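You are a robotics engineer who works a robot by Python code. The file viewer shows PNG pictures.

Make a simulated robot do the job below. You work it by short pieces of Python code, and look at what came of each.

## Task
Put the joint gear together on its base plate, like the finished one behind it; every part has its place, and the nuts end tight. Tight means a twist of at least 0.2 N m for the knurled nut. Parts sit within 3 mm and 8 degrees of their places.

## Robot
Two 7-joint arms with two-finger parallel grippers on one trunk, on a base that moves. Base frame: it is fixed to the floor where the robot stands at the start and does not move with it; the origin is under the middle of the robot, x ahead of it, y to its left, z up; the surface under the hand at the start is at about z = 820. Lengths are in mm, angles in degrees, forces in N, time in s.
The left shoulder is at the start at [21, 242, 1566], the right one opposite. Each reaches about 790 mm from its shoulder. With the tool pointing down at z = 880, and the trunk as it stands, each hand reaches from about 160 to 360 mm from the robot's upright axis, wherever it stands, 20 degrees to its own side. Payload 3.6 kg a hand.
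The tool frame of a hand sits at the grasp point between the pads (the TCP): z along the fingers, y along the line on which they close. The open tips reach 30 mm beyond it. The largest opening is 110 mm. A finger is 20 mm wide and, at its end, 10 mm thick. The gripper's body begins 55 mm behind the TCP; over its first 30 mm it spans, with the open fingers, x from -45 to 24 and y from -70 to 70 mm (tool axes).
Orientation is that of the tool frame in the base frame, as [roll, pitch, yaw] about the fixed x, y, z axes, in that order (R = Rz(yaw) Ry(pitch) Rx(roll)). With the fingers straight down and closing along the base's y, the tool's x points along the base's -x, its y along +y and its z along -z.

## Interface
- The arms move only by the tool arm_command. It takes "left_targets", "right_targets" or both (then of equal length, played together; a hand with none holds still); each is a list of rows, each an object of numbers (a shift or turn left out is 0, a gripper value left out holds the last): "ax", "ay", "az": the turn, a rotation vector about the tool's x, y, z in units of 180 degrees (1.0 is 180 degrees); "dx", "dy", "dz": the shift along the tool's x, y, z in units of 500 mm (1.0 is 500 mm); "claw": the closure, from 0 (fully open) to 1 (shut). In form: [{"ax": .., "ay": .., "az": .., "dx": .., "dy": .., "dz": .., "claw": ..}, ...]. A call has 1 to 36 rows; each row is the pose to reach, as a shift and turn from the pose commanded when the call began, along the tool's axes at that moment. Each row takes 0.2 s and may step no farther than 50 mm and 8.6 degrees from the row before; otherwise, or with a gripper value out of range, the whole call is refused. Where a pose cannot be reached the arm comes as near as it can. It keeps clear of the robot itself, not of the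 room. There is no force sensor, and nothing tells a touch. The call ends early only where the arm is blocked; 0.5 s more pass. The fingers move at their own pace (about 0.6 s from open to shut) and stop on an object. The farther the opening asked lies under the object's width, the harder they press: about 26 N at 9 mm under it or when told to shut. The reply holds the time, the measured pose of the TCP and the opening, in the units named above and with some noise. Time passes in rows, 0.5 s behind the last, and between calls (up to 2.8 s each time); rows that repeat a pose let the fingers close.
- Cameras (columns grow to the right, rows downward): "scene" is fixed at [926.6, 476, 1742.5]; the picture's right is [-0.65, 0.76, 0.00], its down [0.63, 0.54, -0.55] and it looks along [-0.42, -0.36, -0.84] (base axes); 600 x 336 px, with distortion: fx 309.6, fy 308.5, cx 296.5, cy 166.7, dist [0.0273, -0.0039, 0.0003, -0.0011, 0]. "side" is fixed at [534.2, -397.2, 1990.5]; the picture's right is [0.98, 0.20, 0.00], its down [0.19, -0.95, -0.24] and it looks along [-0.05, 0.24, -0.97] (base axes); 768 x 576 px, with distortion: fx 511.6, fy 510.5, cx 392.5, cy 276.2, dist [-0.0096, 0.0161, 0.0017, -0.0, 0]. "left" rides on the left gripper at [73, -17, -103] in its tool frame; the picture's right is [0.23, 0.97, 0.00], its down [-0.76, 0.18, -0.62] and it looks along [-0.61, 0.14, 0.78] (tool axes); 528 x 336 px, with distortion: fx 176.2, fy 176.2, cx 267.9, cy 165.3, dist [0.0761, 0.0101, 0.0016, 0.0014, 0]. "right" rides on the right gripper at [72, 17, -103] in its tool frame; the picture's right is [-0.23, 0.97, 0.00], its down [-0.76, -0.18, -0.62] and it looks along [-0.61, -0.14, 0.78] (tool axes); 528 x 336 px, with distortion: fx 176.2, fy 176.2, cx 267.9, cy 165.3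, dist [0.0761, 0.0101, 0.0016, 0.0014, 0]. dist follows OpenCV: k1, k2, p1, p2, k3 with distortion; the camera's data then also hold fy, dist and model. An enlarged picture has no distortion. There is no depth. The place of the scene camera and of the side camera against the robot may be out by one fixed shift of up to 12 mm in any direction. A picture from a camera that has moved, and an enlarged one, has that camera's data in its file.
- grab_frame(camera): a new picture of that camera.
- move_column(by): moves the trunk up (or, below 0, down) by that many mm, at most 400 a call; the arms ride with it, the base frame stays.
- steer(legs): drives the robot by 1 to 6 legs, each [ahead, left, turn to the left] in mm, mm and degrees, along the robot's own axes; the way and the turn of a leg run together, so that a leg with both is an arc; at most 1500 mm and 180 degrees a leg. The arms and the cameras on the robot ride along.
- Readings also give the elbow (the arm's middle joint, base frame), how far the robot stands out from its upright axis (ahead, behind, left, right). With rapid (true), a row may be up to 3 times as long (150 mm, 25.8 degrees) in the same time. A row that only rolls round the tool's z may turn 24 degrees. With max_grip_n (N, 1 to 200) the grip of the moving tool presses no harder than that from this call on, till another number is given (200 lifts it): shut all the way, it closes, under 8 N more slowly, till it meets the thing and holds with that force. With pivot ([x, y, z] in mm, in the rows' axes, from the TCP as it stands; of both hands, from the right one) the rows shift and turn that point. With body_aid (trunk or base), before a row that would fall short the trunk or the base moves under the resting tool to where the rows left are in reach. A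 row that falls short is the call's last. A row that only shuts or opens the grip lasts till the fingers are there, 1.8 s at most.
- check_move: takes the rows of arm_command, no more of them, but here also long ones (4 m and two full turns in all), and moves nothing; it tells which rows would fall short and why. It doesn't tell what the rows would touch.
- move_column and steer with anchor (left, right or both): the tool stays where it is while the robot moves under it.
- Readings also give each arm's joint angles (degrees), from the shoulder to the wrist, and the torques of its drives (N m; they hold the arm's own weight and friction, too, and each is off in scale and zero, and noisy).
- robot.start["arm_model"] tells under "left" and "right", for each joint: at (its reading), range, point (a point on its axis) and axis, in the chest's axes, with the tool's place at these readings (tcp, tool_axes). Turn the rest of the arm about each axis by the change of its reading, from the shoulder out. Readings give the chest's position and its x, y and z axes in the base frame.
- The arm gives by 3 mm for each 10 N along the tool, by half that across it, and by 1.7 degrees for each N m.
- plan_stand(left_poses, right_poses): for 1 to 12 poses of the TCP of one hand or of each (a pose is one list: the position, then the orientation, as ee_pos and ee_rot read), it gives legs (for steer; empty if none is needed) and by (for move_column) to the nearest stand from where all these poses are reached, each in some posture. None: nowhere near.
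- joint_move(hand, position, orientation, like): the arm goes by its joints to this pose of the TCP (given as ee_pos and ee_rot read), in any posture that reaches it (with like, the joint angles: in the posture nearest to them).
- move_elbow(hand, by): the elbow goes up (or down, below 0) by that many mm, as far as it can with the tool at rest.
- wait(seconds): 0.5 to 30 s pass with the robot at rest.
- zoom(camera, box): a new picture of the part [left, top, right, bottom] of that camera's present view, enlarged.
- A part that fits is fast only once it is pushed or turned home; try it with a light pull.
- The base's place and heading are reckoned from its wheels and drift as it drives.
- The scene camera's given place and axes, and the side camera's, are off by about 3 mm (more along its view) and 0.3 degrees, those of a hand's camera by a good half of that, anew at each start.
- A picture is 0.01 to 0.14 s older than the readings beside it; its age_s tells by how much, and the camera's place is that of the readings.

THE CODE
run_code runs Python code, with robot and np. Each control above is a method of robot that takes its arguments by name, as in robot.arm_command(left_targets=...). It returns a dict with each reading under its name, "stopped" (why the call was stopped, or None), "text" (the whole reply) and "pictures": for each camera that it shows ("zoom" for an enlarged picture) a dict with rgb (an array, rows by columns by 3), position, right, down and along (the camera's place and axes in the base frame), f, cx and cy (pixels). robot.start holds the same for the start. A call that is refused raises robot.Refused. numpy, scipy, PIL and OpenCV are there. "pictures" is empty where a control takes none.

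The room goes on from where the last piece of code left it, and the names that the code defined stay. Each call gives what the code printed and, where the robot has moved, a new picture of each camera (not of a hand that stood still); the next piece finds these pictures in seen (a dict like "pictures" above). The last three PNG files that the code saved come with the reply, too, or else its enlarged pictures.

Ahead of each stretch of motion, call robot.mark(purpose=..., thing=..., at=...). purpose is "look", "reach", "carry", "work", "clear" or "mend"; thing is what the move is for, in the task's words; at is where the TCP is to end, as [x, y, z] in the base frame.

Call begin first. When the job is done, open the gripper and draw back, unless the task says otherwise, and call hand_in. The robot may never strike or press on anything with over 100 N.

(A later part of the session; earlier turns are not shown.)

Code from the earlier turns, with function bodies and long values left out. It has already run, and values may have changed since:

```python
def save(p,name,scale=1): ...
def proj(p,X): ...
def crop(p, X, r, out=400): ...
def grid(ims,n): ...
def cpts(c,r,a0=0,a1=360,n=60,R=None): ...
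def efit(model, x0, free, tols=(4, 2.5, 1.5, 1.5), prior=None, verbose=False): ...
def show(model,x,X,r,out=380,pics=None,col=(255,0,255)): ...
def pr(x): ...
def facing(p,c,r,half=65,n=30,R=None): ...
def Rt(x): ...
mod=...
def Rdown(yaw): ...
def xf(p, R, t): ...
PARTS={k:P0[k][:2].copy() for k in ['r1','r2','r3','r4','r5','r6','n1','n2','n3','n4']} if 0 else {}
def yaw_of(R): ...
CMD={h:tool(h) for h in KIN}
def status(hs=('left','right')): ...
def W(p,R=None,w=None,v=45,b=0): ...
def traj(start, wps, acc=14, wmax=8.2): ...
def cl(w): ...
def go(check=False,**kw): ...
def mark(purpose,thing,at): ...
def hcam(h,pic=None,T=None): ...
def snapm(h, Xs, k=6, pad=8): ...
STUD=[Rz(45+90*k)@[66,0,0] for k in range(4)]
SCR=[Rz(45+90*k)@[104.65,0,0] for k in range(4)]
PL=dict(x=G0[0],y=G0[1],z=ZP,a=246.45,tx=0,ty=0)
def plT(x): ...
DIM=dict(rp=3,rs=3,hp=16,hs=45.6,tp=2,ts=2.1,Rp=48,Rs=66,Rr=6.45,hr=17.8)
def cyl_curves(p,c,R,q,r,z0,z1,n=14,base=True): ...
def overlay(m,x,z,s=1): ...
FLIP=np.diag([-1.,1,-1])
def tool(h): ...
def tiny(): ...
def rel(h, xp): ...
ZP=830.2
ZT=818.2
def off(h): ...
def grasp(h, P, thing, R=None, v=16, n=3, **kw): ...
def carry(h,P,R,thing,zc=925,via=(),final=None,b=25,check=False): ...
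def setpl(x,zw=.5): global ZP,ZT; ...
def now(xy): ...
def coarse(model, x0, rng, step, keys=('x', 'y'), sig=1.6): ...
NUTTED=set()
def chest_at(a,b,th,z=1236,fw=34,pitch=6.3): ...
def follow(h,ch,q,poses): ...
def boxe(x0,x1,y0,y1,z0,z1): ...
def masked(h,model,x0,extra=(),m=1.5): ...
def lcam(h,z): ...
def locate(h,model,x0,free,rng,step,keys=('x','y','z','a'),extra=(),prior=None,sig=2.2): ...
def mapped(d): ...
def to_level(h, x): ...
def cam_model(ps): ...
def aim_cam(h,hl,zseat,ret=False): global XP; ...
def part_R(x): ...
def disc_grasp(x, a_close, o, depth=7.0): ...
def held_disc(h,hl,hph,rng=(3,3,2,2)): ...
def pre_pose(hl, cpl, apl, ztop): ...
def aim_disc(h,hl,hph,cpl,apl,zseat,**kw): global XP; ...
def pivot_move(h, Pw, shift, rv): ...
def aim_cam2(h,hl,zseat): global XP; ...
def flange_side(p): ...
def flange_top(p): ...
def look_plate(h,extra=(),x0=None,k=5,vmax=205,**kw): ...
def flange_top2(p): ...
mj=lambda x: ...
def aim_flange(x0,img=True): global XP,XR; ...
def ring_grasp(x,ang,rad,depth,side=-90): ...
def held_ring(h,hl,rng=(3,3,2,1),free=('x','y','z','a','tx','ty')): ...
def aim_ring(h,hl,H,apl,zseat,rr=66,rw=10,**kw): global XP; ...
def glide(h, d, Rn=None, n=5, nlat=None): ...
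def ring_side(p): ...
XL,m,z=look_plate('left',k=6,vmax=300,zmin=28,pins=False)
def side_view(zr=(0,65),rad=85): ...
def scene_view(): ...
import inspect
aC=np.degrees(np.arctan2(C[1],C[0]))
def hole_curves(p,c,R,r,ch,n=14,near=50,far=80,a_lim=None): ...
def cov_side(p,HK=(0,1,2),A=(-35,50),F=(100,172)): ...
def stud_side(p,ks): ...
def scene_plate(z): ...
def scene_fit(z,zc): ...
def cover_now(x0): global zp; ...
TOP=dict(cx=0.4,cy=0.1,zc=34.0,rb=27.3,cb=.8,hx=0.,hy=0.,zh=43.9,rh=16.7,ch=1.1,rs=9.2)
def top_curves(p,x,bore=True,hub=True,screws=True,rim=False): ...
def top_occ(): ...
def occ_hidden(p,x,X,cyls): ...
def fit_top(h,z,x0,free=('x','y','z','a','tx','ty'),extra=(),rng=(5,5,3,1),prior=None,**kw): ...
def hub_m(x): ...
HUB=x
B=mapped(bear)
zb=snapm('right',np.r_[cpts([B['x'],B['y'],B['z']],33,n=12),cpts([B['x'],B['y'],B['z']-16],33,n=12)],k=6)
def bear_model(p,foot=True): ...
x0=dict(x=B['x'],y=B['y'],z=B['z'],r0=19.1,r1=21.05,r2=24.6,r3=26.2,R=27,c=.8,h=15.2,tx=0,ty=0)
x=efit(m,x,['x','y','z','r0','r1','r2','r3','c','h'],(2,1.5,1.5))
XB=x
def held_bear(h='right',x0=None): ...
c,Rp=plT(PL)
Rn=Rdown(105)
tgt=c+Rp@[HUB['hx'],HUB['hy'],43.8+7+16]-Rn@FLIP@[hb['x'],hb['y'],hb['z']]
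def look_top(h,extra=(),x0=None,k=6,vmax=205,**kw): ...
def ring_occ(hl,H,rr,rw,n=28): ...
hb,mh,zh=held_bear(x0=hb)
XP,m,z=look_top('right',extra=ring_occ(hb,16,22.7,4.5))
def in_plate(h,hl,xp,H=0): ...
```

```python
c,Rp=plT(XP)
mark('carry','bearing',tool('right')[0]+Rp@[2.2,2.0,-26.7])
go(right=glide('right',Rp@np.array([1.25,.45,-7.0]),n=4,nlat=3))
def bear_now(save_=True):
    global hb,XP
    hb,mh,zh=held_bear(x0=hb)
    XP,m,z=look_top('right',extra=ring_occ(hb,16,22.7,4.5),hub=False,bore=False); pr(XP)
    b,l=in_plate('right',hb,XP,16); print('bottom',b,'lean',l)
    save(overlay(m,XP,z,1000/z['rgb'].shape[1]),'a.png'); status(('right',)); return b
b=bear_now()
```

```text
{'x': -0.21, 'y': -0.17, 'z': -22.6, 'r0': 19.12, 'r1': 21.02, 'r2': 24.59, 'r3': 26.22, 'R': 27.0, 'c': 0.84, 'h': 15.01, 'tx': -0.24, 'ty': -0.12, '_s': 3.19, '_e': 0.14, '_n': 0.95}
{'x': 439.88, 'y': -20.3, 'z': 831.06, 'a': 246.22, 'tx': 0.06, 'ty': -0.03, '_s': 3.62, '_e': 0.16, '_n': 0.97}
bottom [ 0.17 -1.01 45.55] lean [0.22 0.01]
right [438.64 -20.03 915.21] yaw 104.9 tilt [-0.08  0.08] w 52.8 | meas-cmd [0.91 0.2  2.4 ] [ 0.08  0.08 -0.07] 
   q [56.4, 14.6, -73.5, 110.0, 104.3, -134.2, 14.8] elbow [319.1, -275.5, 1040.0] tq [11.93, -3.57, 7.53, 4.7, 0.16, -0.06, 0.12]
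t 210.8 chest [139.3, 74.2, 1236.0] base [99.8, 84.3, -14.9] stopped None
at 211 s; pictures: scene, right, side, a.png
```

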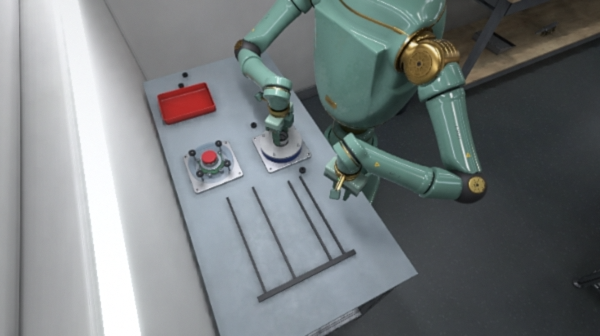

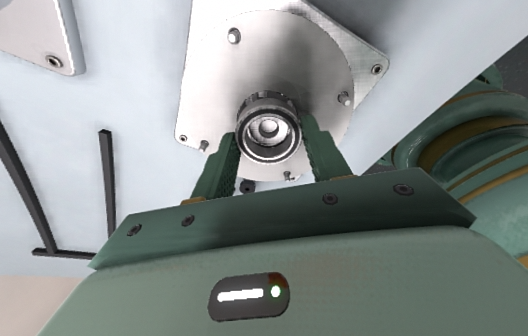

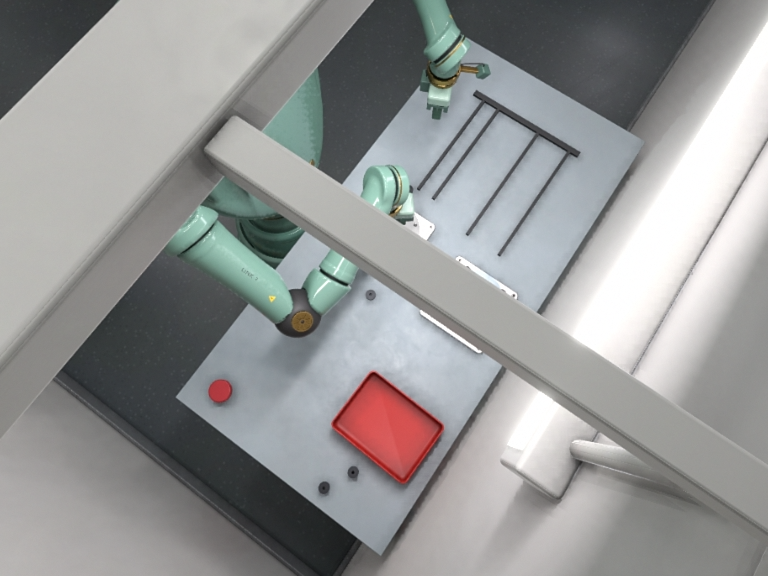

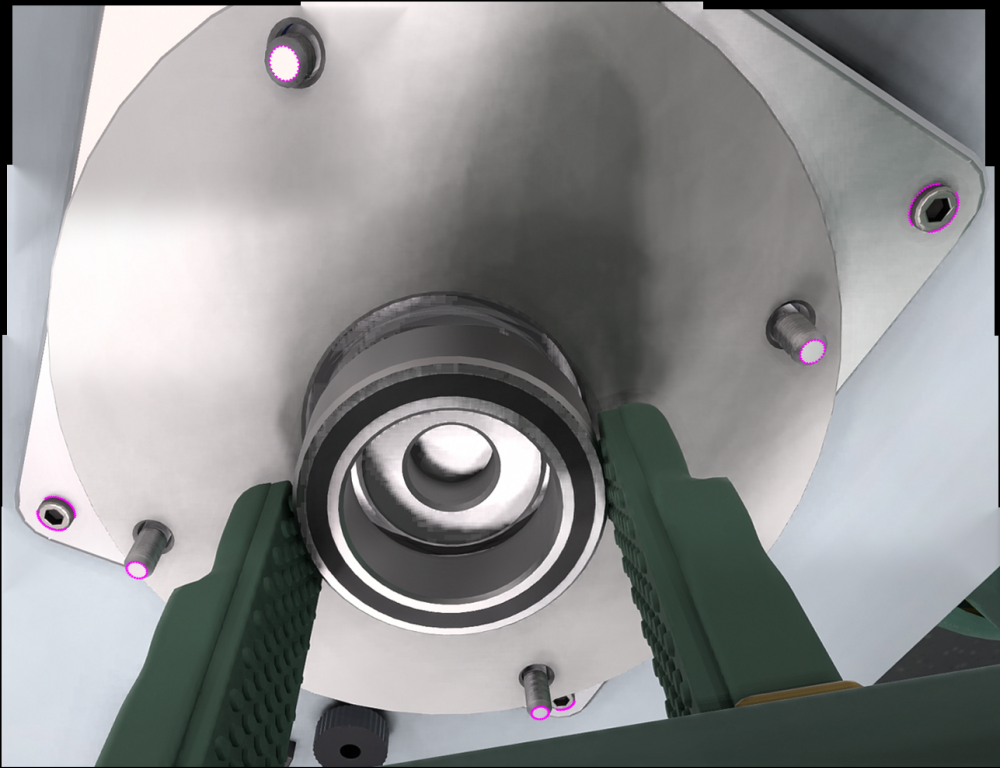

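```python
c,Rp=plT(XP); p,R=CMD['right']
mark('carry','bearing',tool('right')[0]+Rp@[.15,1.1,-19.6])
T=[(p+Rp@np.array(q),R,None) for q in([0,0,-1.2],[0,0,-3.2],[.03,.3,-5.4],[.08,.75,-7.6],[.1,.95,-9.4],[.1,.95,-10.4])]
go(right=T)
b=bear_now()
```

```text
{'x': -0.24, 'y': -0.18, 'z': -22.63, 'r0': 19.12, 'r1': 21.02, 'r2': 24.59, 'r3': 26.22, 'R': 27.0, 'c': 0.84, 'h': 15.01, 'tx': -0.3, 'ty': -0.98, '_s': 3.17, '_e': 0.17, '_n': 0.96}
{'x': 439.41, 'y': -20.43, 'z': 830.93, 'a': 246.07, 'tx': -0.02, 'ty': 0.03, '_s': 3.61, '_e': 0.12, '_n': 1.0}
bottom [ 0.96  0.23 35.2 ] lean [0.94 0.56]
right [439.14 -21.51 904.76] yaw 104.8 tilt [-0.2   0.04] w 52.8 | meas-cmd [ 0.58 -0.81  2.34] [ 0.04  0.2  -0.23] 
   q [53.7, 14.4, -72.1, 108.9, 101.8, -134.5, 12.8] elbow [312.2, -272.9, 1034.6] tq [11.99, -4.57, 7.01, 4.88, 0.12, -0.02, 0.15]
t 212.2 chest [139.4, 75.3, 1236.6] base [99.8, 84.2, -14.9] stopped None
at 212 s; pictures: scene, right, side, a.png
```

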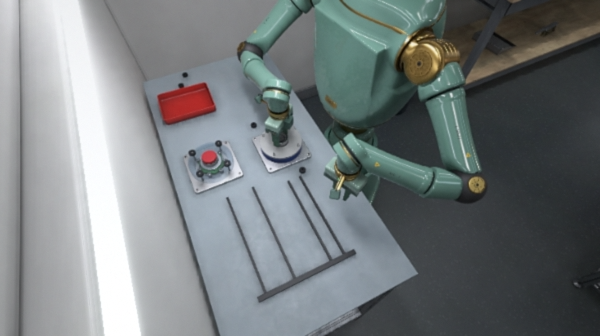

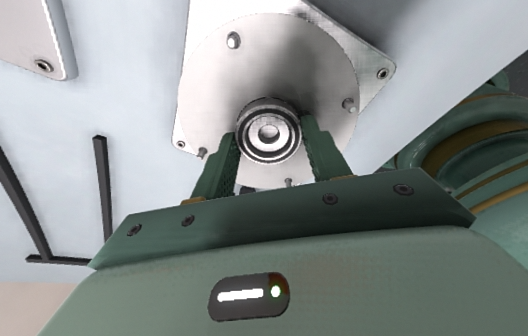

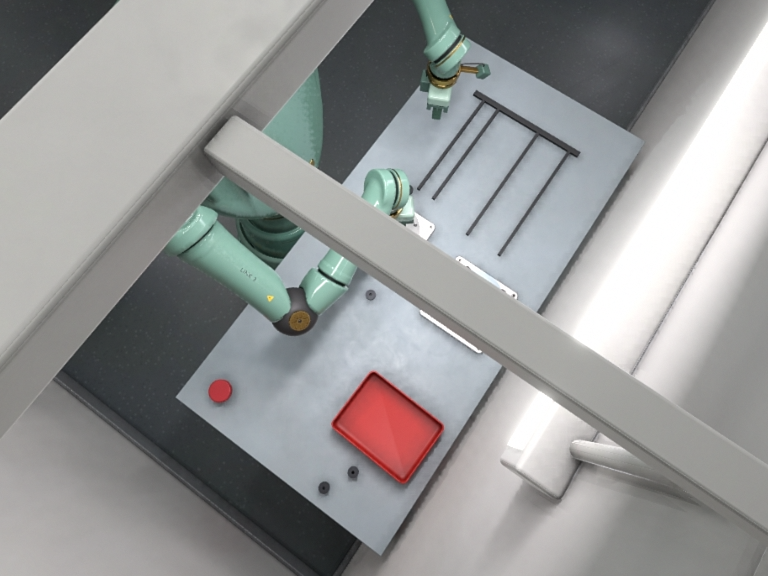

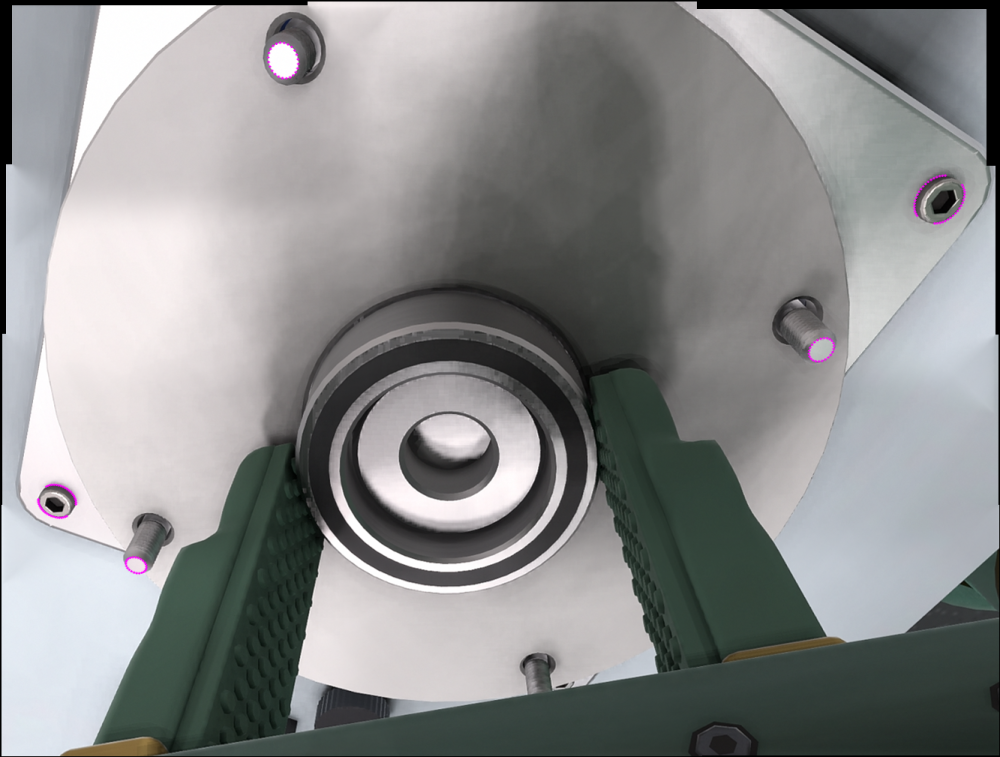

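```python
c,Rp=plT(XP); p,R=CMD['right']
mark('work','bearing',tool('right')[0]+Rp@[-.6,-.1,-9.3])
T=[(p+Rp@np.array(q),R,None) for q in([-.2,-.05,-.6],[-.4,-.1,-1.8],[-.4,-.1,-3.6],[-.4,-.1,-5.8],[-.4,-.1,-8],[-.4,-.1,-10],[-.4,-.1,-11.8],[-.4,-.1,-13])]
go(right=T)
b=bear_now()
```

```text
{'x': -0.19, 'y': -0.2, 'z': -22.7, 'r0': 19.12, 'r1': 21.02, 'r2': 24.59, 'r3': 26.22, 'R': 27.0, 'c': 0.84, 'h': 15.01, 'tx': -0.32, 'ty': -1.05, '_s': 3.22, '_e': 0.13, '_n': 0.94}
{'x': 439.16, 'y': -19.5, 'z': 831.34, 'a': 246.16, 'tx': 0.06, 'ty': -0.04, '_s': 3.55, '_e': 0.19, '_n': 1.0}
bottom [-0.03 -0.33 26.89] lean [1.03 0.47]
right [438.6  -19.61 896.93] yaw 104.9 tilt [-0.01  0.1 ] w 52.8 | meas-cmd [-0.03  0.69  7.52] [ 0.1   0.01 -0.09] 
   q [52.3, 14.1, -72.0, 107.9, 99.4, -133.5, 11.0] elbow [304.8, -269.2, 1024.7] tq [7.21, -3.16, 2.88, 0.64, -0.11, 0.16, 0.32]
t 214.0 chest [139.2, 74.7, 1236.2] base [99.8, 84.2, -14.9] stopped None
at 214 s; pictures: scene, right, side, a.png
```

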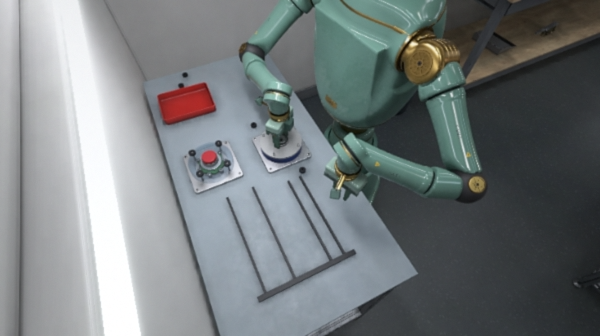

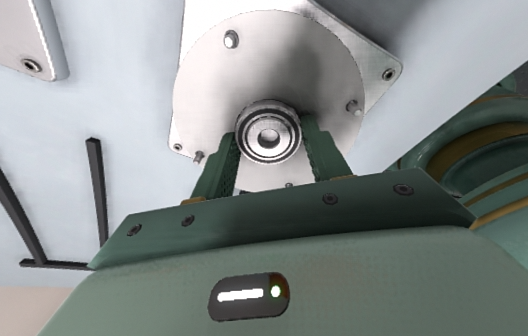

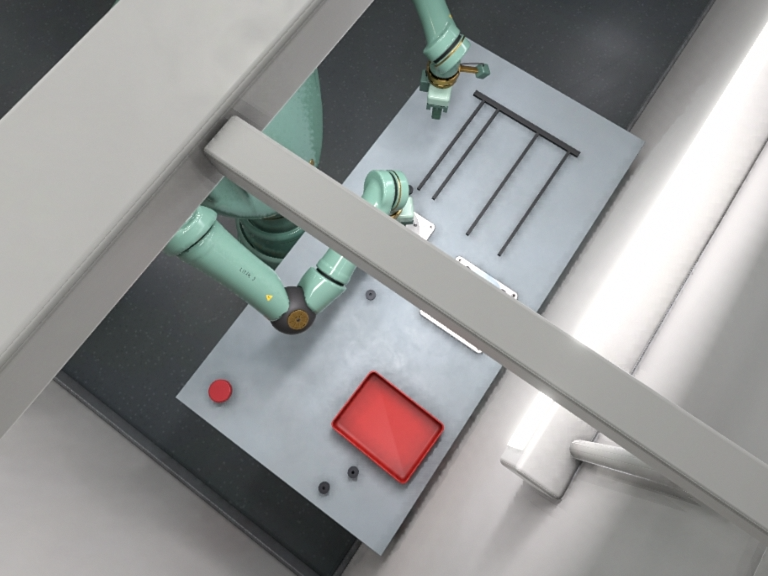

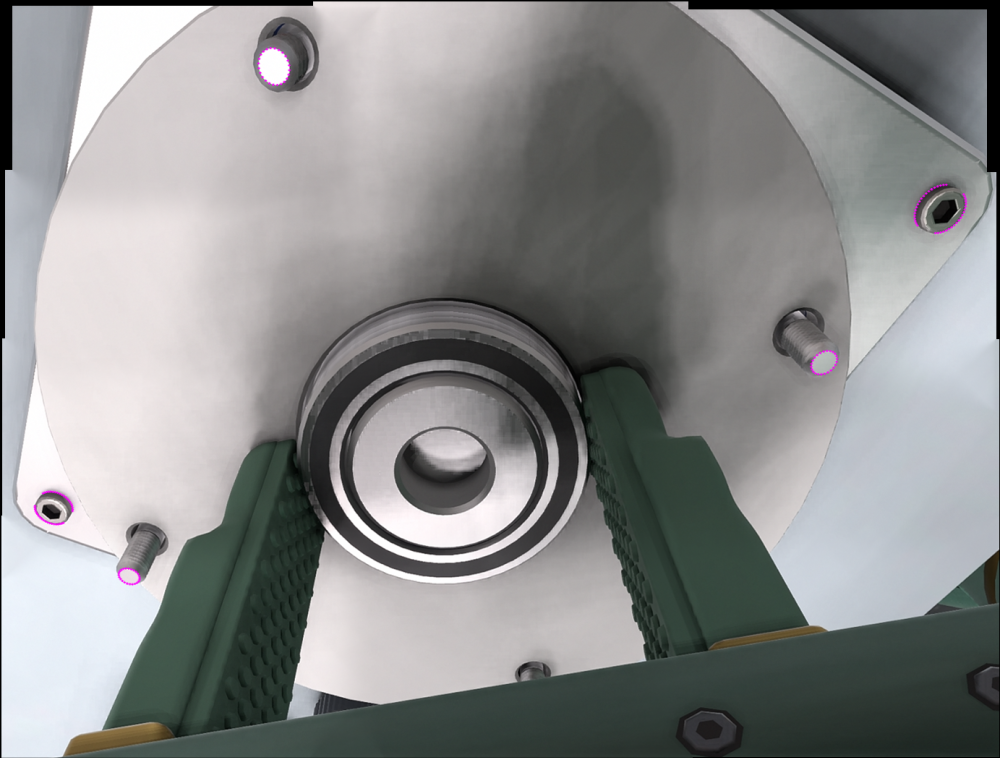

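```python
zp=side_view(zr=(30,50),rad=45)
def bear_side(p):
    def m(x):
        c=np.array([x['x'],x['y'],x['z']]); R=Rt(x); h_=np.array([x['hx'],x['hy'],x['zh']])
        out=[(p,cpts(c,x[k],aC-75,aC+75,40,R)) for k in('r1','r2')]+[(p,cpts(c-R[:,2]*.84,27,aC-60,aC+60,40,R))]
        out+=[(p,cpts(h_,9.23,aC-60,aC+200,40,R)),(p,cpts(h_,16.75,aC-60,aC+150,50,R))]
        return out
    return m
m=bear_side(zp); x0=dict(x=0,y=0,z=42.9,r1=21.02,r2=24.59,hx=0,hy=0,zh=43.8,tx=0,ty=0)
x=efit(m,x0,['y','z','hy','zh'],(3,2,1.5)); pr(x)
save(grid([crop(zp,np.array([0,0,40.]),36,600),show(m,x,np.array([0,0,40.]),36,out=600)[0]],2),'a.png')
print(mod)
```

```text
{'x': 0.0, 'y': 0.58, 'z': 42.61, 'r1': 21.02, 'r2': 24.59, 'hx': 0.0, 'hy': -1.4, 'zh': 42.94, 'tx': 0.0, 'ty': 0.0, '_e': 0.33, '_n': 0.53}
{'x': np.float64(659.7117793078776), 'y': np.float64(-144.29145938510632), 'zn': np.float64(877.0112960135372), 'zc': np.float64(884.2223512760895), 'zcb': np.float64(873.675108203904), 'zf': np.float64(854.7460636706599), 'zbb': np.float64(856.6313993686706), 'zbt': np.float64(872.6397556470105), '_e': 0.2866367536929234, '_n': 0.9544117647058824}
at 214 s; pictures: a.png
```

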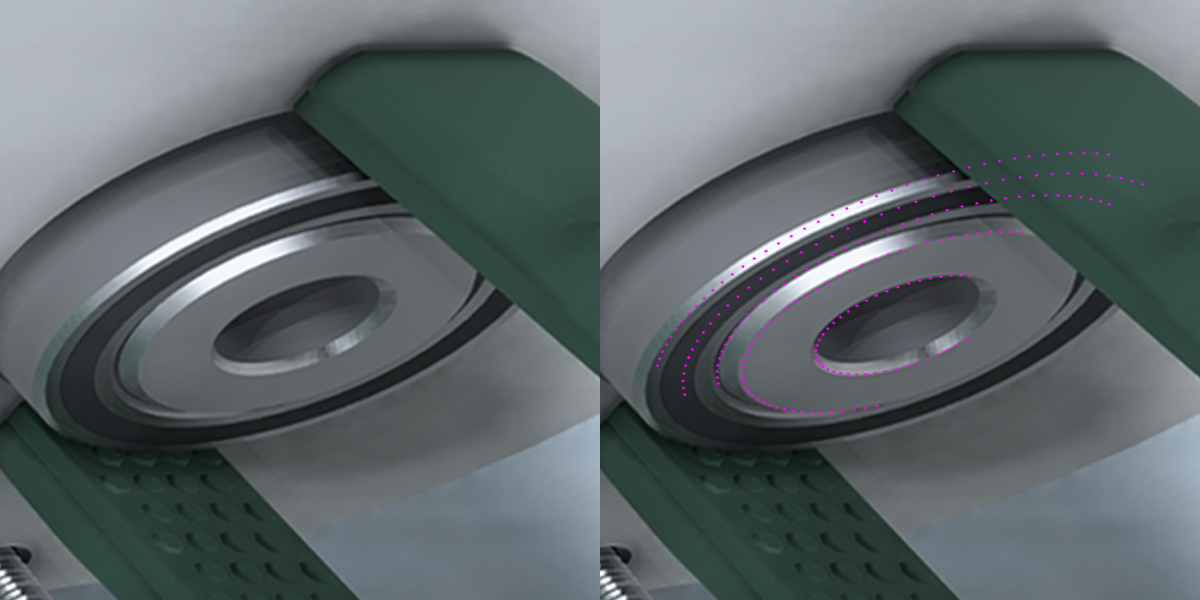

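```python
def refit_left(show_=False):
    global XL
    c,Rp=plT(XL); z=snapm('left',[c+Rp@q for q in np.r_[cpts([0,0,0],80,n=16),cpts([0,0,48],80,n=16),np.array(SCR)*1.06]],k=6)
    def m(x):
        c,R=plT(x); out=[]
        def add(P,w=1): out.append((z,c+P@R.T,0,np.full(len(P),w)))
        for k in LSCR:
            q=SCR[k]*DIM['Rb']/104.65; d=R.T@(z['position']-c)-q; a=np.degrees(np.arctan2(d[1],d[0]))
            add(cpts(q+[0,0,.2],DIM['rb'],a-70,a+70,20)); add(cpts(q+[0,0,DIM['hb']],DIM['rb']-.2,a+110,a+250,20))
        for k in LSTUD:
            if k in NUTTED: continue
            for cv in cyl_curves(xf(z,R.T,-R.T@c),np.zeros(3),np.eye(3),STUD[k],2.87,35,44,base=False): add(cv,.7)
            add(cpts(STUD[k]+[0,0,46],2.0,n=20),.7)
        add(cpts([TOP['cx'],TOP['cy'],TOP['zc']-.4],74.95,aC-50,aC+60,60),.6)
        return out
    x=coarse(m,XL,(3,3,2),(.5,.5,.5),('x','y','z')); x=efit(m,x,['x','y','z','a'],(3,2,1.5,1.5)); pr(x)
    if show_: save(overlay(m,x,z,1000/z['rgb'].shape[1]),'b.png')
    XL=x; c,Rp=plT(XL); return xf(z,Rp.T,-Rp.T@c)
print(STUD)
LSCR=[1,2]; LSTUD=[1,2,3]
XL_old=dict(XL); pr(XL)
zp=refit_left(True)
```

```text
[array([46.67, 46.67,  0.  ]), array([-46.67,  46.67,   0.  ]), array([-46.67, -46.67,   0.  ]), array([ 46.67, -46.67,   0.  ])]
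{'x': 439.4, 'y': -20.17, 'z': 831.97, 'a': 246.17, 'tx': -0.08, 'ty': 0.06, '_s': 3.0, '_e': 0.16, '_n': 0.98}
{'x': 438.02, 'y': -19.57, 'z': 830.4, 'a': 246.08, 'tx': -0.08, 'ty': 0.06, '_s': 3.22, '_e': 0.37, '_n': 0.98}
at 214 s; pictures: b.png
```

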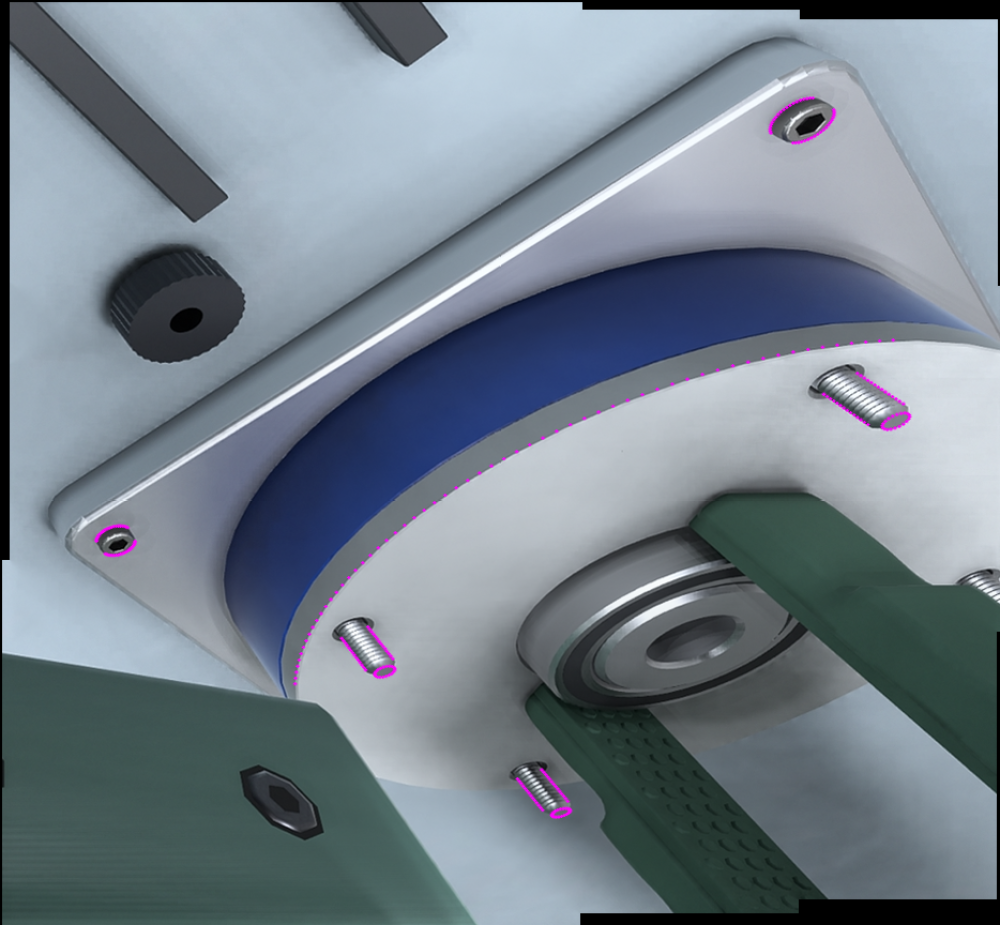

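```python
src=inspect.getsource(refit_left).replace("['x','y','z','a'],(3,2,1.5,1.5))","['x','y','z','a','tx','ty'],(3,2,1.5,1.5),prior=dict(tx=.3,ty=.3))")
exec(src)
zp=refit_left()
XP,m,z=look_top('right',extra=ring_occ(hb,16,22.7,4.5),hub=False,bore=False)
c,Rp=plT(XP); zq=xf(z,Rp.T,-Rp.T@c); aR=np.degrees(np.arctan2(zq['position'][1],zq['position'][0]))
def bh_model(x):
    c=np.array([x['x'],x['y'],x['z']]); R=Rt(x); h_=np.array([x['hx'],x['hy'],x['zh']]); R2=Rt(dict(tx=x['htx'],ty=x['hty']))
    out=[(zp,cpts(c,r,aC-10,aC+80,30,R)) for r in(21.02,24.59)]+[(zp,cpts(c,r,aC+130,aC+200,30,R)) for r in(21.02,24.59)]+[(zp,cpts(c-R[:,2]*.84,27,aC-10,aC+70,30,R))]
    out+=[(zp,cpts(h_,9.23,aC-60,aC+200,40,R2)),(zp,cpts(h_,16.75,aC-20,aC+150,50,R2))]
    out+=[(zq,cpts(c,r,n=80,R=R)) for r in(21.02,24.59)]+[(zq,cpts(h_,r,n=60,R=R2)) for r in(9.23,16.75)]
    return out
x0=dict(x=0,y=0,z=42.9,hx=0,hy=0,zh=43.8,tx=0,ty=0,htx=0,hty=0)
x=efit(bh_model,x0,list(x0),(3,2,1.5,1.5)); pr(x)
save(grid(show(bh_model,x,np.array([0,0,42.]),32,out=620),2),'a.png')
```

```text
{'x': 438.16, 'y': -19.49, 'z': 830.35, 'a': 246.18, 'tx': -0.01, 'ty': -0.08, '_s': 3.31, '_e': 0.34, '_n': 0.98}
{'x': 0.43, 'y': -0.11, 'z': 43.27, 'hx': 0.55, 'hy': -0.22, 'zh': 44.08, 'tx': -0.39, 'ty': 0.64, 'htx': -0.11, 'hty': 0.14, '_e': 0.19, '_n': 1.0}
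at 214 s; pictures: a.png
```

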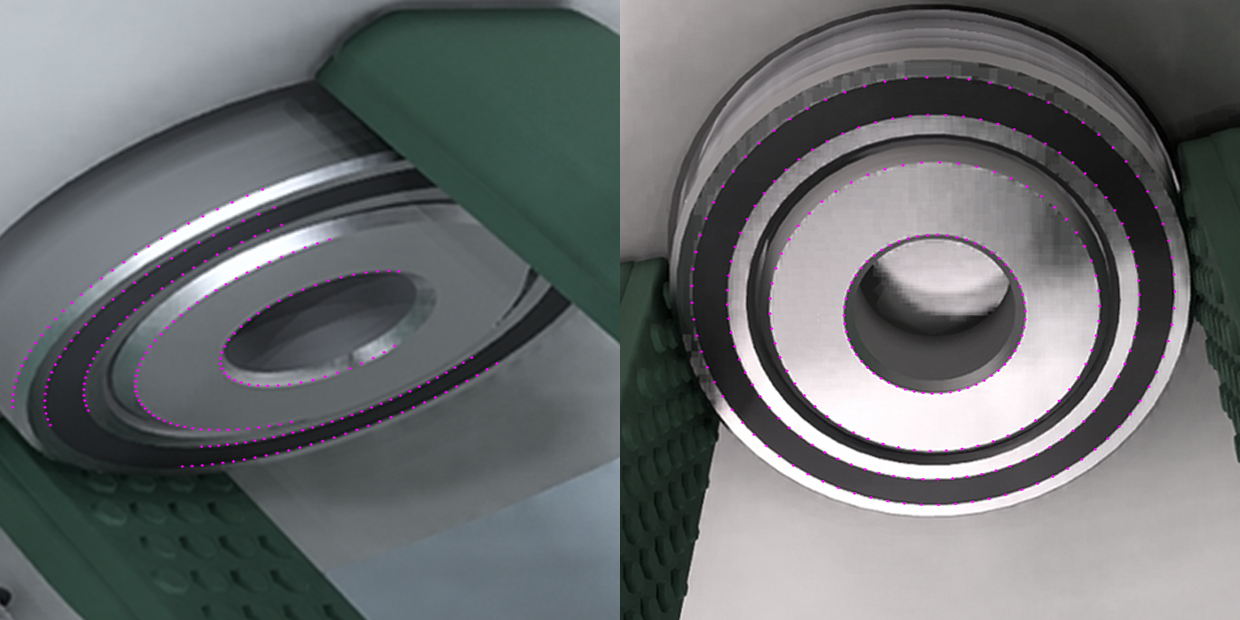

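```python
p,R=CMD['right']
mark('work','bearing',tool('right')[0]+[0,0,-1])
go(right=[(p+[0,0,-d],R,None) for d in(1.5,3.5,5.3,6)])
b=bear_now()
def bh_now():
    global zp,zq,aR
    zp=refit_left(); XP,m,z=look_top('right',extra=ring_occ(hb,16,22.7,4.5),hub=False,bore=False)
    c,Rp=plT(XP); zq=xf(z,Rp.T,-Rp.T@c); aR=np.degrees(np.arctan2(zq['position'][1],zq['position'][0]))
    x0=dict(x=0,y=0,z=42.6,hx=0,hy=0,zh=43.9,tx=0,ty=0,htx=0,hty=0)
    x=efit(bh_model,x0,list(x0),(4,3,2,1.5,1.5)); pr(x)
    save(grid(show(bh_model,x,np.array([0,0,42.]),32,out=520),2),'a.png'); return x
x=bh_now()
```

```text
{'x': -0.21, 'y': -0.19, 'z': -22.7, 'r0': 19.12, 'r1': 21.02, 'r2': 24.59, 'r3': 26.22, 'R': 27.0, 'c': 0.84, 'h': 15.01, 'tx': -0.3, 'ty': -1.07, '_s': 3.19, '_e': 0.16, '_n': 0.94}
{'x': 439.05, 'y': -19.51, 'z': 831.33, 'a': 246.15, 'tx': 0.05, 'ty': -0.01, '_s': 3.52, '_e': 0.16, '_n': 1.0}
bottom [-0.22 -0.03 26.89] lean [1.04 0.49]
right [438.89 -19.53 896.91] yaw 104.9 tilt [-0.04  0.08] w 52.8 | meas-cmd [ 0.26  0.76 13.5 ] [ 0.08  0.04 -0.13] 
   q [52.4, 13.9, -72.0, 107.5, 99.4, -133.4, 10.7] elbow [308.3, -268.6, 1025.4] tq [3.75, -1.83, 0.23, -0.37, -0.35, 0.27, 0.2]
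t 215.0 chest [136.0, 73.8, 1236.5] base [99.7, 84.2, -14.9] stopped None
{'x': 439.77, 'y': -19.47, 'z': 830.98, 'a': 246.2, 'tx': 0.01, 'ty': -0.06, '_s': 3.3, '_e': 0.32, '_n': 0.97}
{'x': 0.21, 'y': 0.19, 'z': 43.23, 'hx': 0.37, 'hy': -0.2, 'zh': 44.1, 'tx': -0.46, 'ty': 0.64, 'htx': -0.14, 'hty': 0.02, '_e': 0.2, '_n': 0.99}
at 215 s; pictures: scene, side, a.png
```

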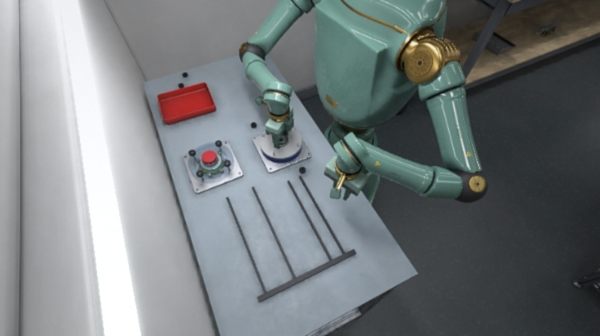

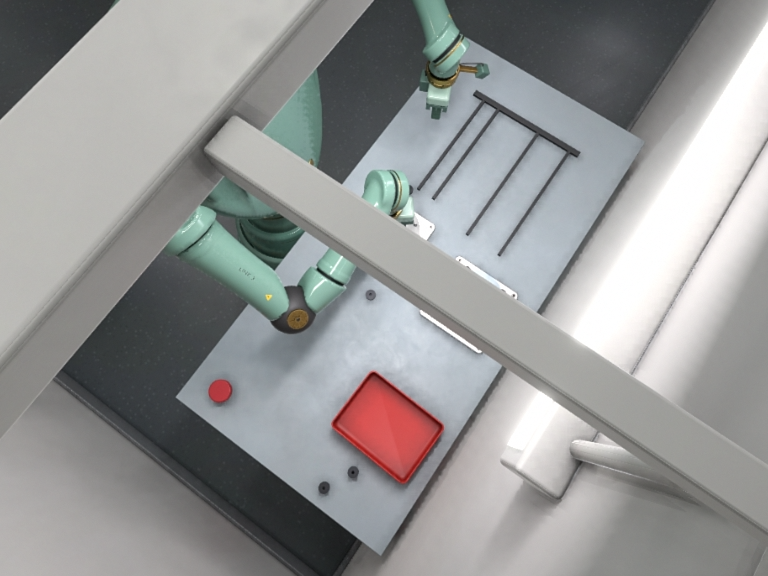

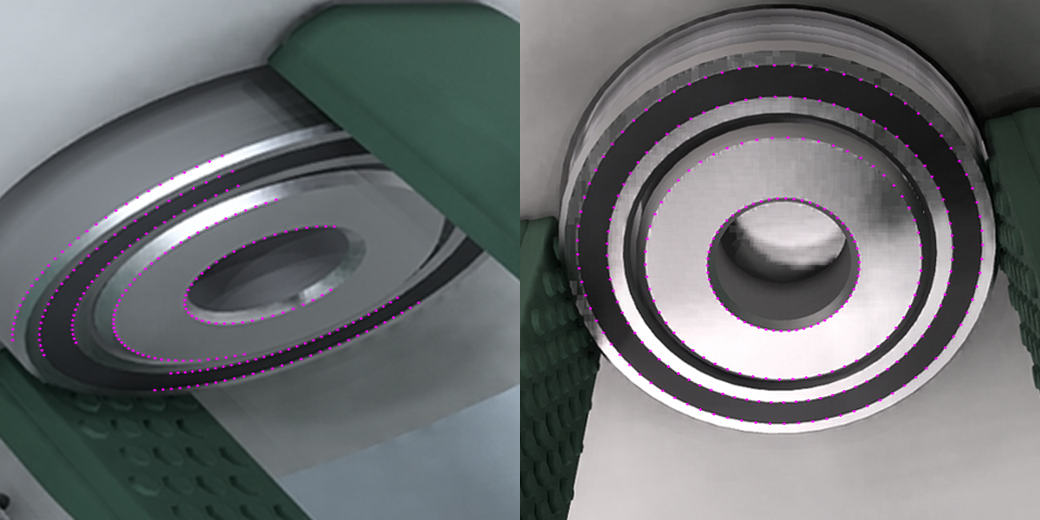

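```python
p,R=CMD['right']
mark('work','bearing',tool('right')[0]+[0,0,3.5])
go(right=[(p+[0,0,d],R,w) for d,w in((4,None),(8.5,None),(10.5,cl(60)),(12,None),(14.5,None))])
hb_old=dict(hb); hb=dict(hb,z=hb['z']-4)
x=bh_now(); print(rel('right',XP)); status(('right',))
```

```text
{'x': 437.83, 'y': -19.74, 'z': 831.45, 'a': 246.07, 'tx': -0.12, 'ty': 0.03, '_s': 3.26, '_e': 0.33, '_n': 0.99}
{'x': -0.02, 'y': 0.01, 'z': 42.14, 'hx': 0.35, 'hy': -0.22, 'zh': 44.06, 'tx': 0.12, 'ty': -0.18, 'htx': -0.1, 'hty': 0.0, '_e': 0.21, '_n': 1.0}
[ 0.39 -1.55 68.69]
right [437.46 -19.3  900.01] yaw 104.8 tilt [-0.1  -0.07] w 60.1 | meas-cmd [-1.17  0.99  2.1 ] [-0.07  0.1  -0.19] 
   q [53.4, 14.4, -72.6, 108.7, 100.5, -133.5, 12.0] elbow [309.2, -270.7, 1030.8] tq [12.29, -4.48, 6.58, 4.28, 0.26, -0.11, 0.17]
t 216.4 chest [139.8, 73.0, 1236.1] base [99.8, 84.3, -14.9] stopped None
at 216 s; pictures: scene, right, side, a.png
```

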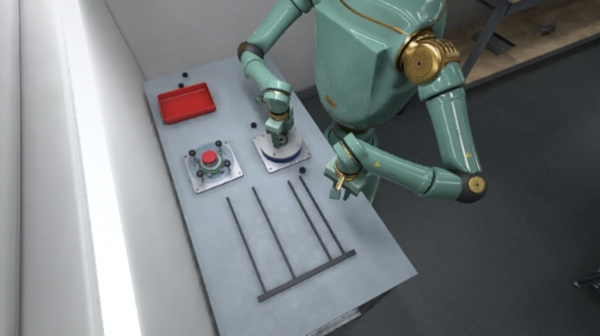

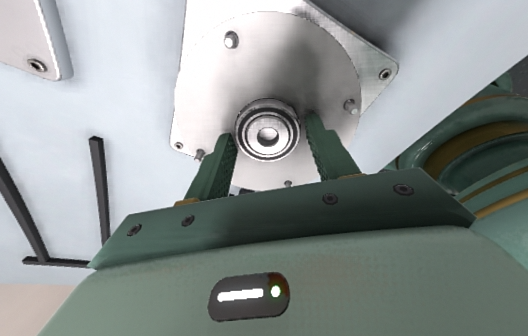

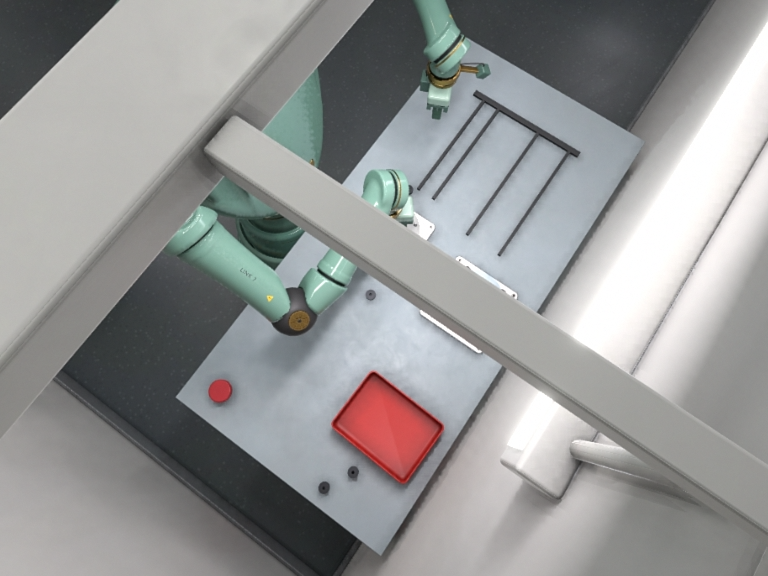

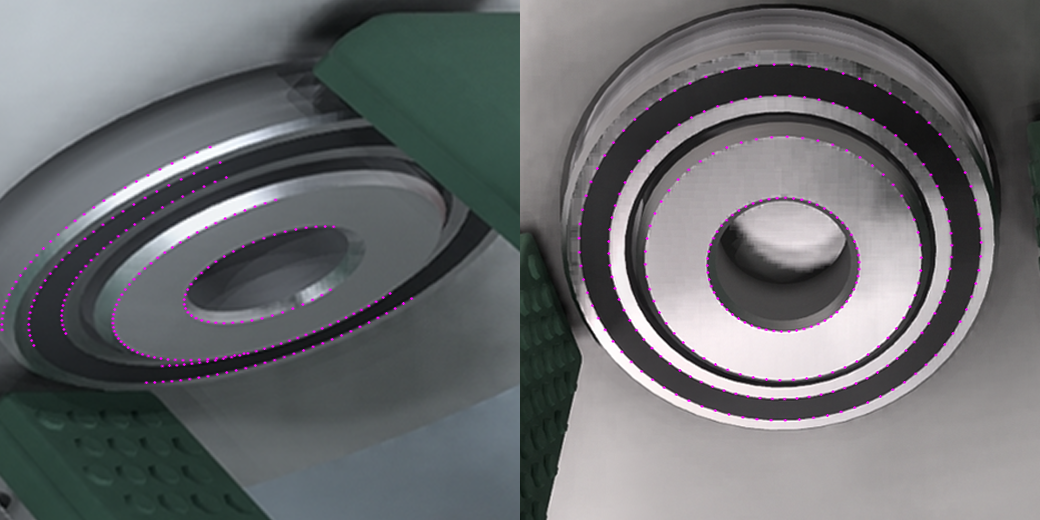

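```python
BEAR_ON=True; TOP.update(hx=.35,hy=-.2,zh=44.0)
setpl(XP); c,Rp=plT(PL); TIP=31.8
for k in range(4): print(k,(c+Rp@STUD[k]).round(1))
print([ (j['at'],j['range']) for j in robot.start['arm_model']['right']['joints']] if 'joints' in robot.start['arm_model']['right'] else robot.start['arm_model']['right'])
print(PARTS)
```

```text
0 [462.9 -81.1 830.9]
1 [500.6   4.3 830.9]
2 [415.2  42.  830.9]
3 [377.5 -43.3 830.9]
{'at': [77.01, 28.61, -111.53, 110.7, 91.51, -81.74, 111.79], 'range': [[-66.0, 170.0], [-23.0, 147.0], [-147.0, 147.0], [2.0, 144.0], [-164.0, 164.0], [-164.0, 164.0], [-172.0, 172.0]], 'point': [[19.4, -173.7, 0.3], [19.4, -241.7, 0.3], [99.5, -286.5, -18.2], [296.6, -367.3, -74.6], [326.0, -285.9, -117.7], [331.3, -103.1, -187.9], [331.4, -103.2, -242.9]], 'axis': [[0.0, -1.0, 0.0], [-0.2245, 0.0, -0.9745], [0.8555, -0.4788, -0.197], [0.38, 0.3221, 0.8671], [0.0267, 0.9332, -0.3584], [0.805, 0.3215, -0.4986], [0.0022, -0.0005, -1.0]], 'slides': [False, False, False, False, False, False, False], 'tcp': [331.7, -103.2, -377.9], 'tool_axes': [[-1.0, -0.0005, -0.0022], [-0.0005, 1.0, -0.0005], [0.0022, -0.0005, -1.0]]}
{'r1': array([360.81, 124.88]), 'r2': array([518.28, 291.89]), 'r3': array([ 693.69, -290.87]), 'r4': array([ 671.16, -338.11]), 'r5': array([ 470.31, -623.3 ]), 'r6': array([ 230.26, -463.5 ]), 'n1': array([468.11, 107.16]), 'n2': array([ 432.81, -168.72]), 'n3': array([ 476.87, -555.42]), 'n4': array([ 423.2, -597.7]), 'r7': array([ 158.51, -364.79]), 'camO': array([805.72, -15.72]), 'camY': array([ 343.58, -123.4 ]), 'dS': array([718.82,  62.  ]), 'dG': array([ 579.  , -289.56]), 'ring': array([773.72, 243.26]), 'cover': array([ 302.  , -285.96]), 'flange': array([435.86, 220.48]), 'bearing': array([ 334.79, -510.3 ]), 'cap': array([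 152.43, -447.77]), 'G': array([441.92, -16.5 ])}
at 216 s; pictures: none, as the robot has not moved
```

```python
p0,R0=CMD['right']; y0=yaw_of(R0)
def sweep_check(P,y1,y2,ys=None):
    d=R0.T@(np.asarray(P)-p0)/500; rows=[]
    ys=[y0]+list(np.linspace(y0,y1,8)[1:])+list(np.linspace(y1,y2,16)[1:])
    for y in ys: rows.append(dict(dx=d[0],dy=d[1],dz=d[2],az=-(y-y0)/180))
    rows=[{k:float(v) for k,v in r.items()} for r in rows]
    try: r=robot.check_move(right_targets=rows); print(np.round(ys).tolist(),'\n  ',r['text'][:900])
    except robot.Refused as e: print('refused',e)
for k in range(4):
    P=c+Rp@(STUD[k]+[0,0,47+22]); print(k,P); sweep_check(P,265,-40)
```

```text
0 [462.86 -81.07 899.89]
[105.0, 128.0, 151.0, 174.0, 196.0, 219.0, 242.0, 265.0, 245.0, 224.0, 204.0, 184.0, 163.0, 143.0, 123.0, 102.0, 82.0, 62.0, 41.0, 21.0, 1.0, -20.0, -40.0] 
   every row is in reach
1 [500.6    4.3  899.89]
[105.0, 128.0, 151.0, 174.0, 196.0, 219.0, 242.0, 265.0, 245.0, 224.0, 204.0, 184.0, 163.0, 143.0, 123.0, 102.0, 82.0, 62.0, 41.0, 21.0, 1.0, -20.0, -40.0] 
   every row is in reach
2 [415.24  42.04 899.89]
[105.0, 128.0, 151.0, 174.0, 196.0, 219.0, 242.0, 265.0, 245.0, 224.0, 204.0, 184.0, 163.0, 143.0, 123.0, 102.0, 82.0, 62.0, 41.0, 21.0, 1.0, -20.0, -40.0] 
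   every row is in reach
3 [377.49 -43.33 899.89]
[105.0, 128.0, 151.0, 174.0, 196.0, 219.0, 242.0, 265.0, 245.0, 224.0, 204.0, 184.0, 163.0, 143.0, 123.0, 102.0, 82.0, 62.0, 41.0, 21.0, 1.0, -20.0, -40.0] 
   every row is in reach
at 216 s; pictures: scene, side
```

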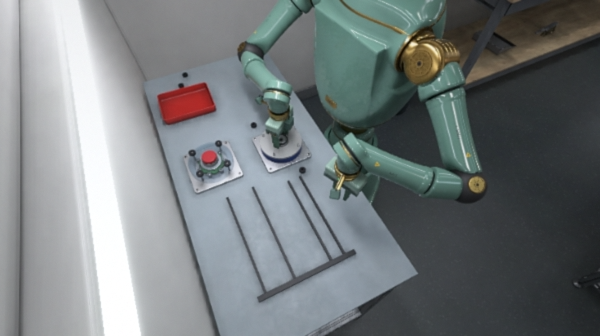

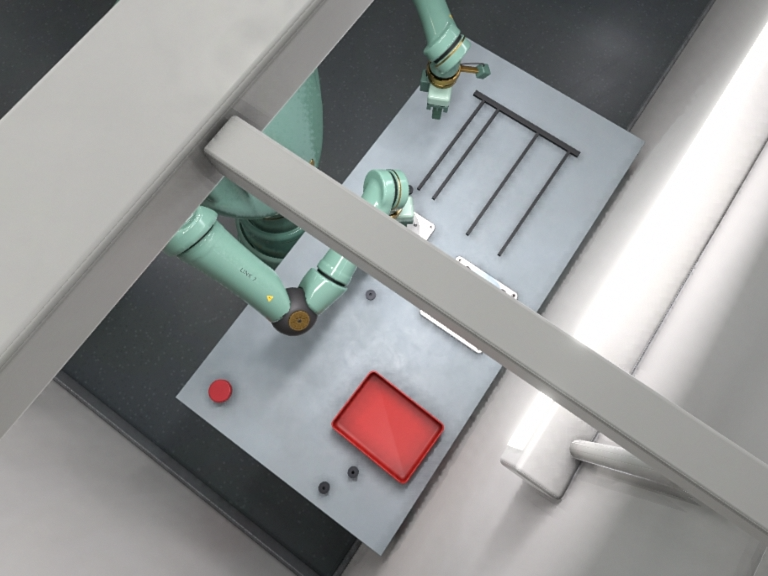

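```python
N2=now(PARTS['n2']); print(N2,Rp.T@(np.r_[N2,ZP]-c))
p,R=CMD['right']
Pn=np.array([N2[0],N2[1],ZT+13+TIP-10])
Rn=Rdown(165)
via=[W(p+[0,0,27],R,b=12)]
wps=[W(p+[0,0,27],R,b=12),W([Pn[0],Pn[1],925],Rn,w=44,b=45),W(Pn+[0,0,24],Rn,v=30)]
T=traj(CMD['right'],wps); print(len(T)); 
for q in T: print((Rp.T@(q[0]+off('right')-c)).round(0),round(yaw_of(q[1])),q[2])
```

```text
[ 429.13 -171.68] [143.18  52.47   0.  ]
13
[ 0. -2. 75.] 105 None
[ 3. -1. 92.] 105 None
[13.  3. 96.] 110 0.6
[30. 10. 96.] 118 0.6
[48. 16. 96.] 125 0.6
[66. 23. 96.] 133 0.6
[84. 29. 96.] 140 0.6
[102.  36.  96.] 148 0.6
[118.  42.  94.] 156 0.6
[129.  46.  88.] 163 0.6
[140.  50.  72.] 165 0.6
[143.  51.  55.] 165 0.6
[143.  51.  49.] 165 0.6
at 216 s; pictures: none, as the robot has not moved
```

```python
mark('reach','knurled nut',Pn); go(right=T); status(('right',))
zn=snapm('right',np.r_[cpts([N2[0],N2[1],ZT+13],18,n=12),cpts([N2[0],N2[1],ZT],18,n=12)],k=6)
save(zn['rgb'],'a.png',1000/zn['rgb'].shape[1])
```

```text
right [ 429.24 -170.17  879.39] yaw 164.9 tilt [-0.48  0.07] w 44.0 | meas-cmd [0.11 1.52 1.7 ] [ 0.07  0.48 -0.08] 
   q [37.0, 32.7, -50.2, 114.8, 96.8, -135.0, -71.3] elbow [213.3, -348.7, 1008.6] tq [10.92, 0.22, 6.04, 5.26, 0.14, -0.09, 0.22]
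t 219.4 chest [139.9, 72.9, 1236.1] base [99.8, 84.3, -14.9] stopped None
at 219 s; pictures: scene, right, side, a.png
```

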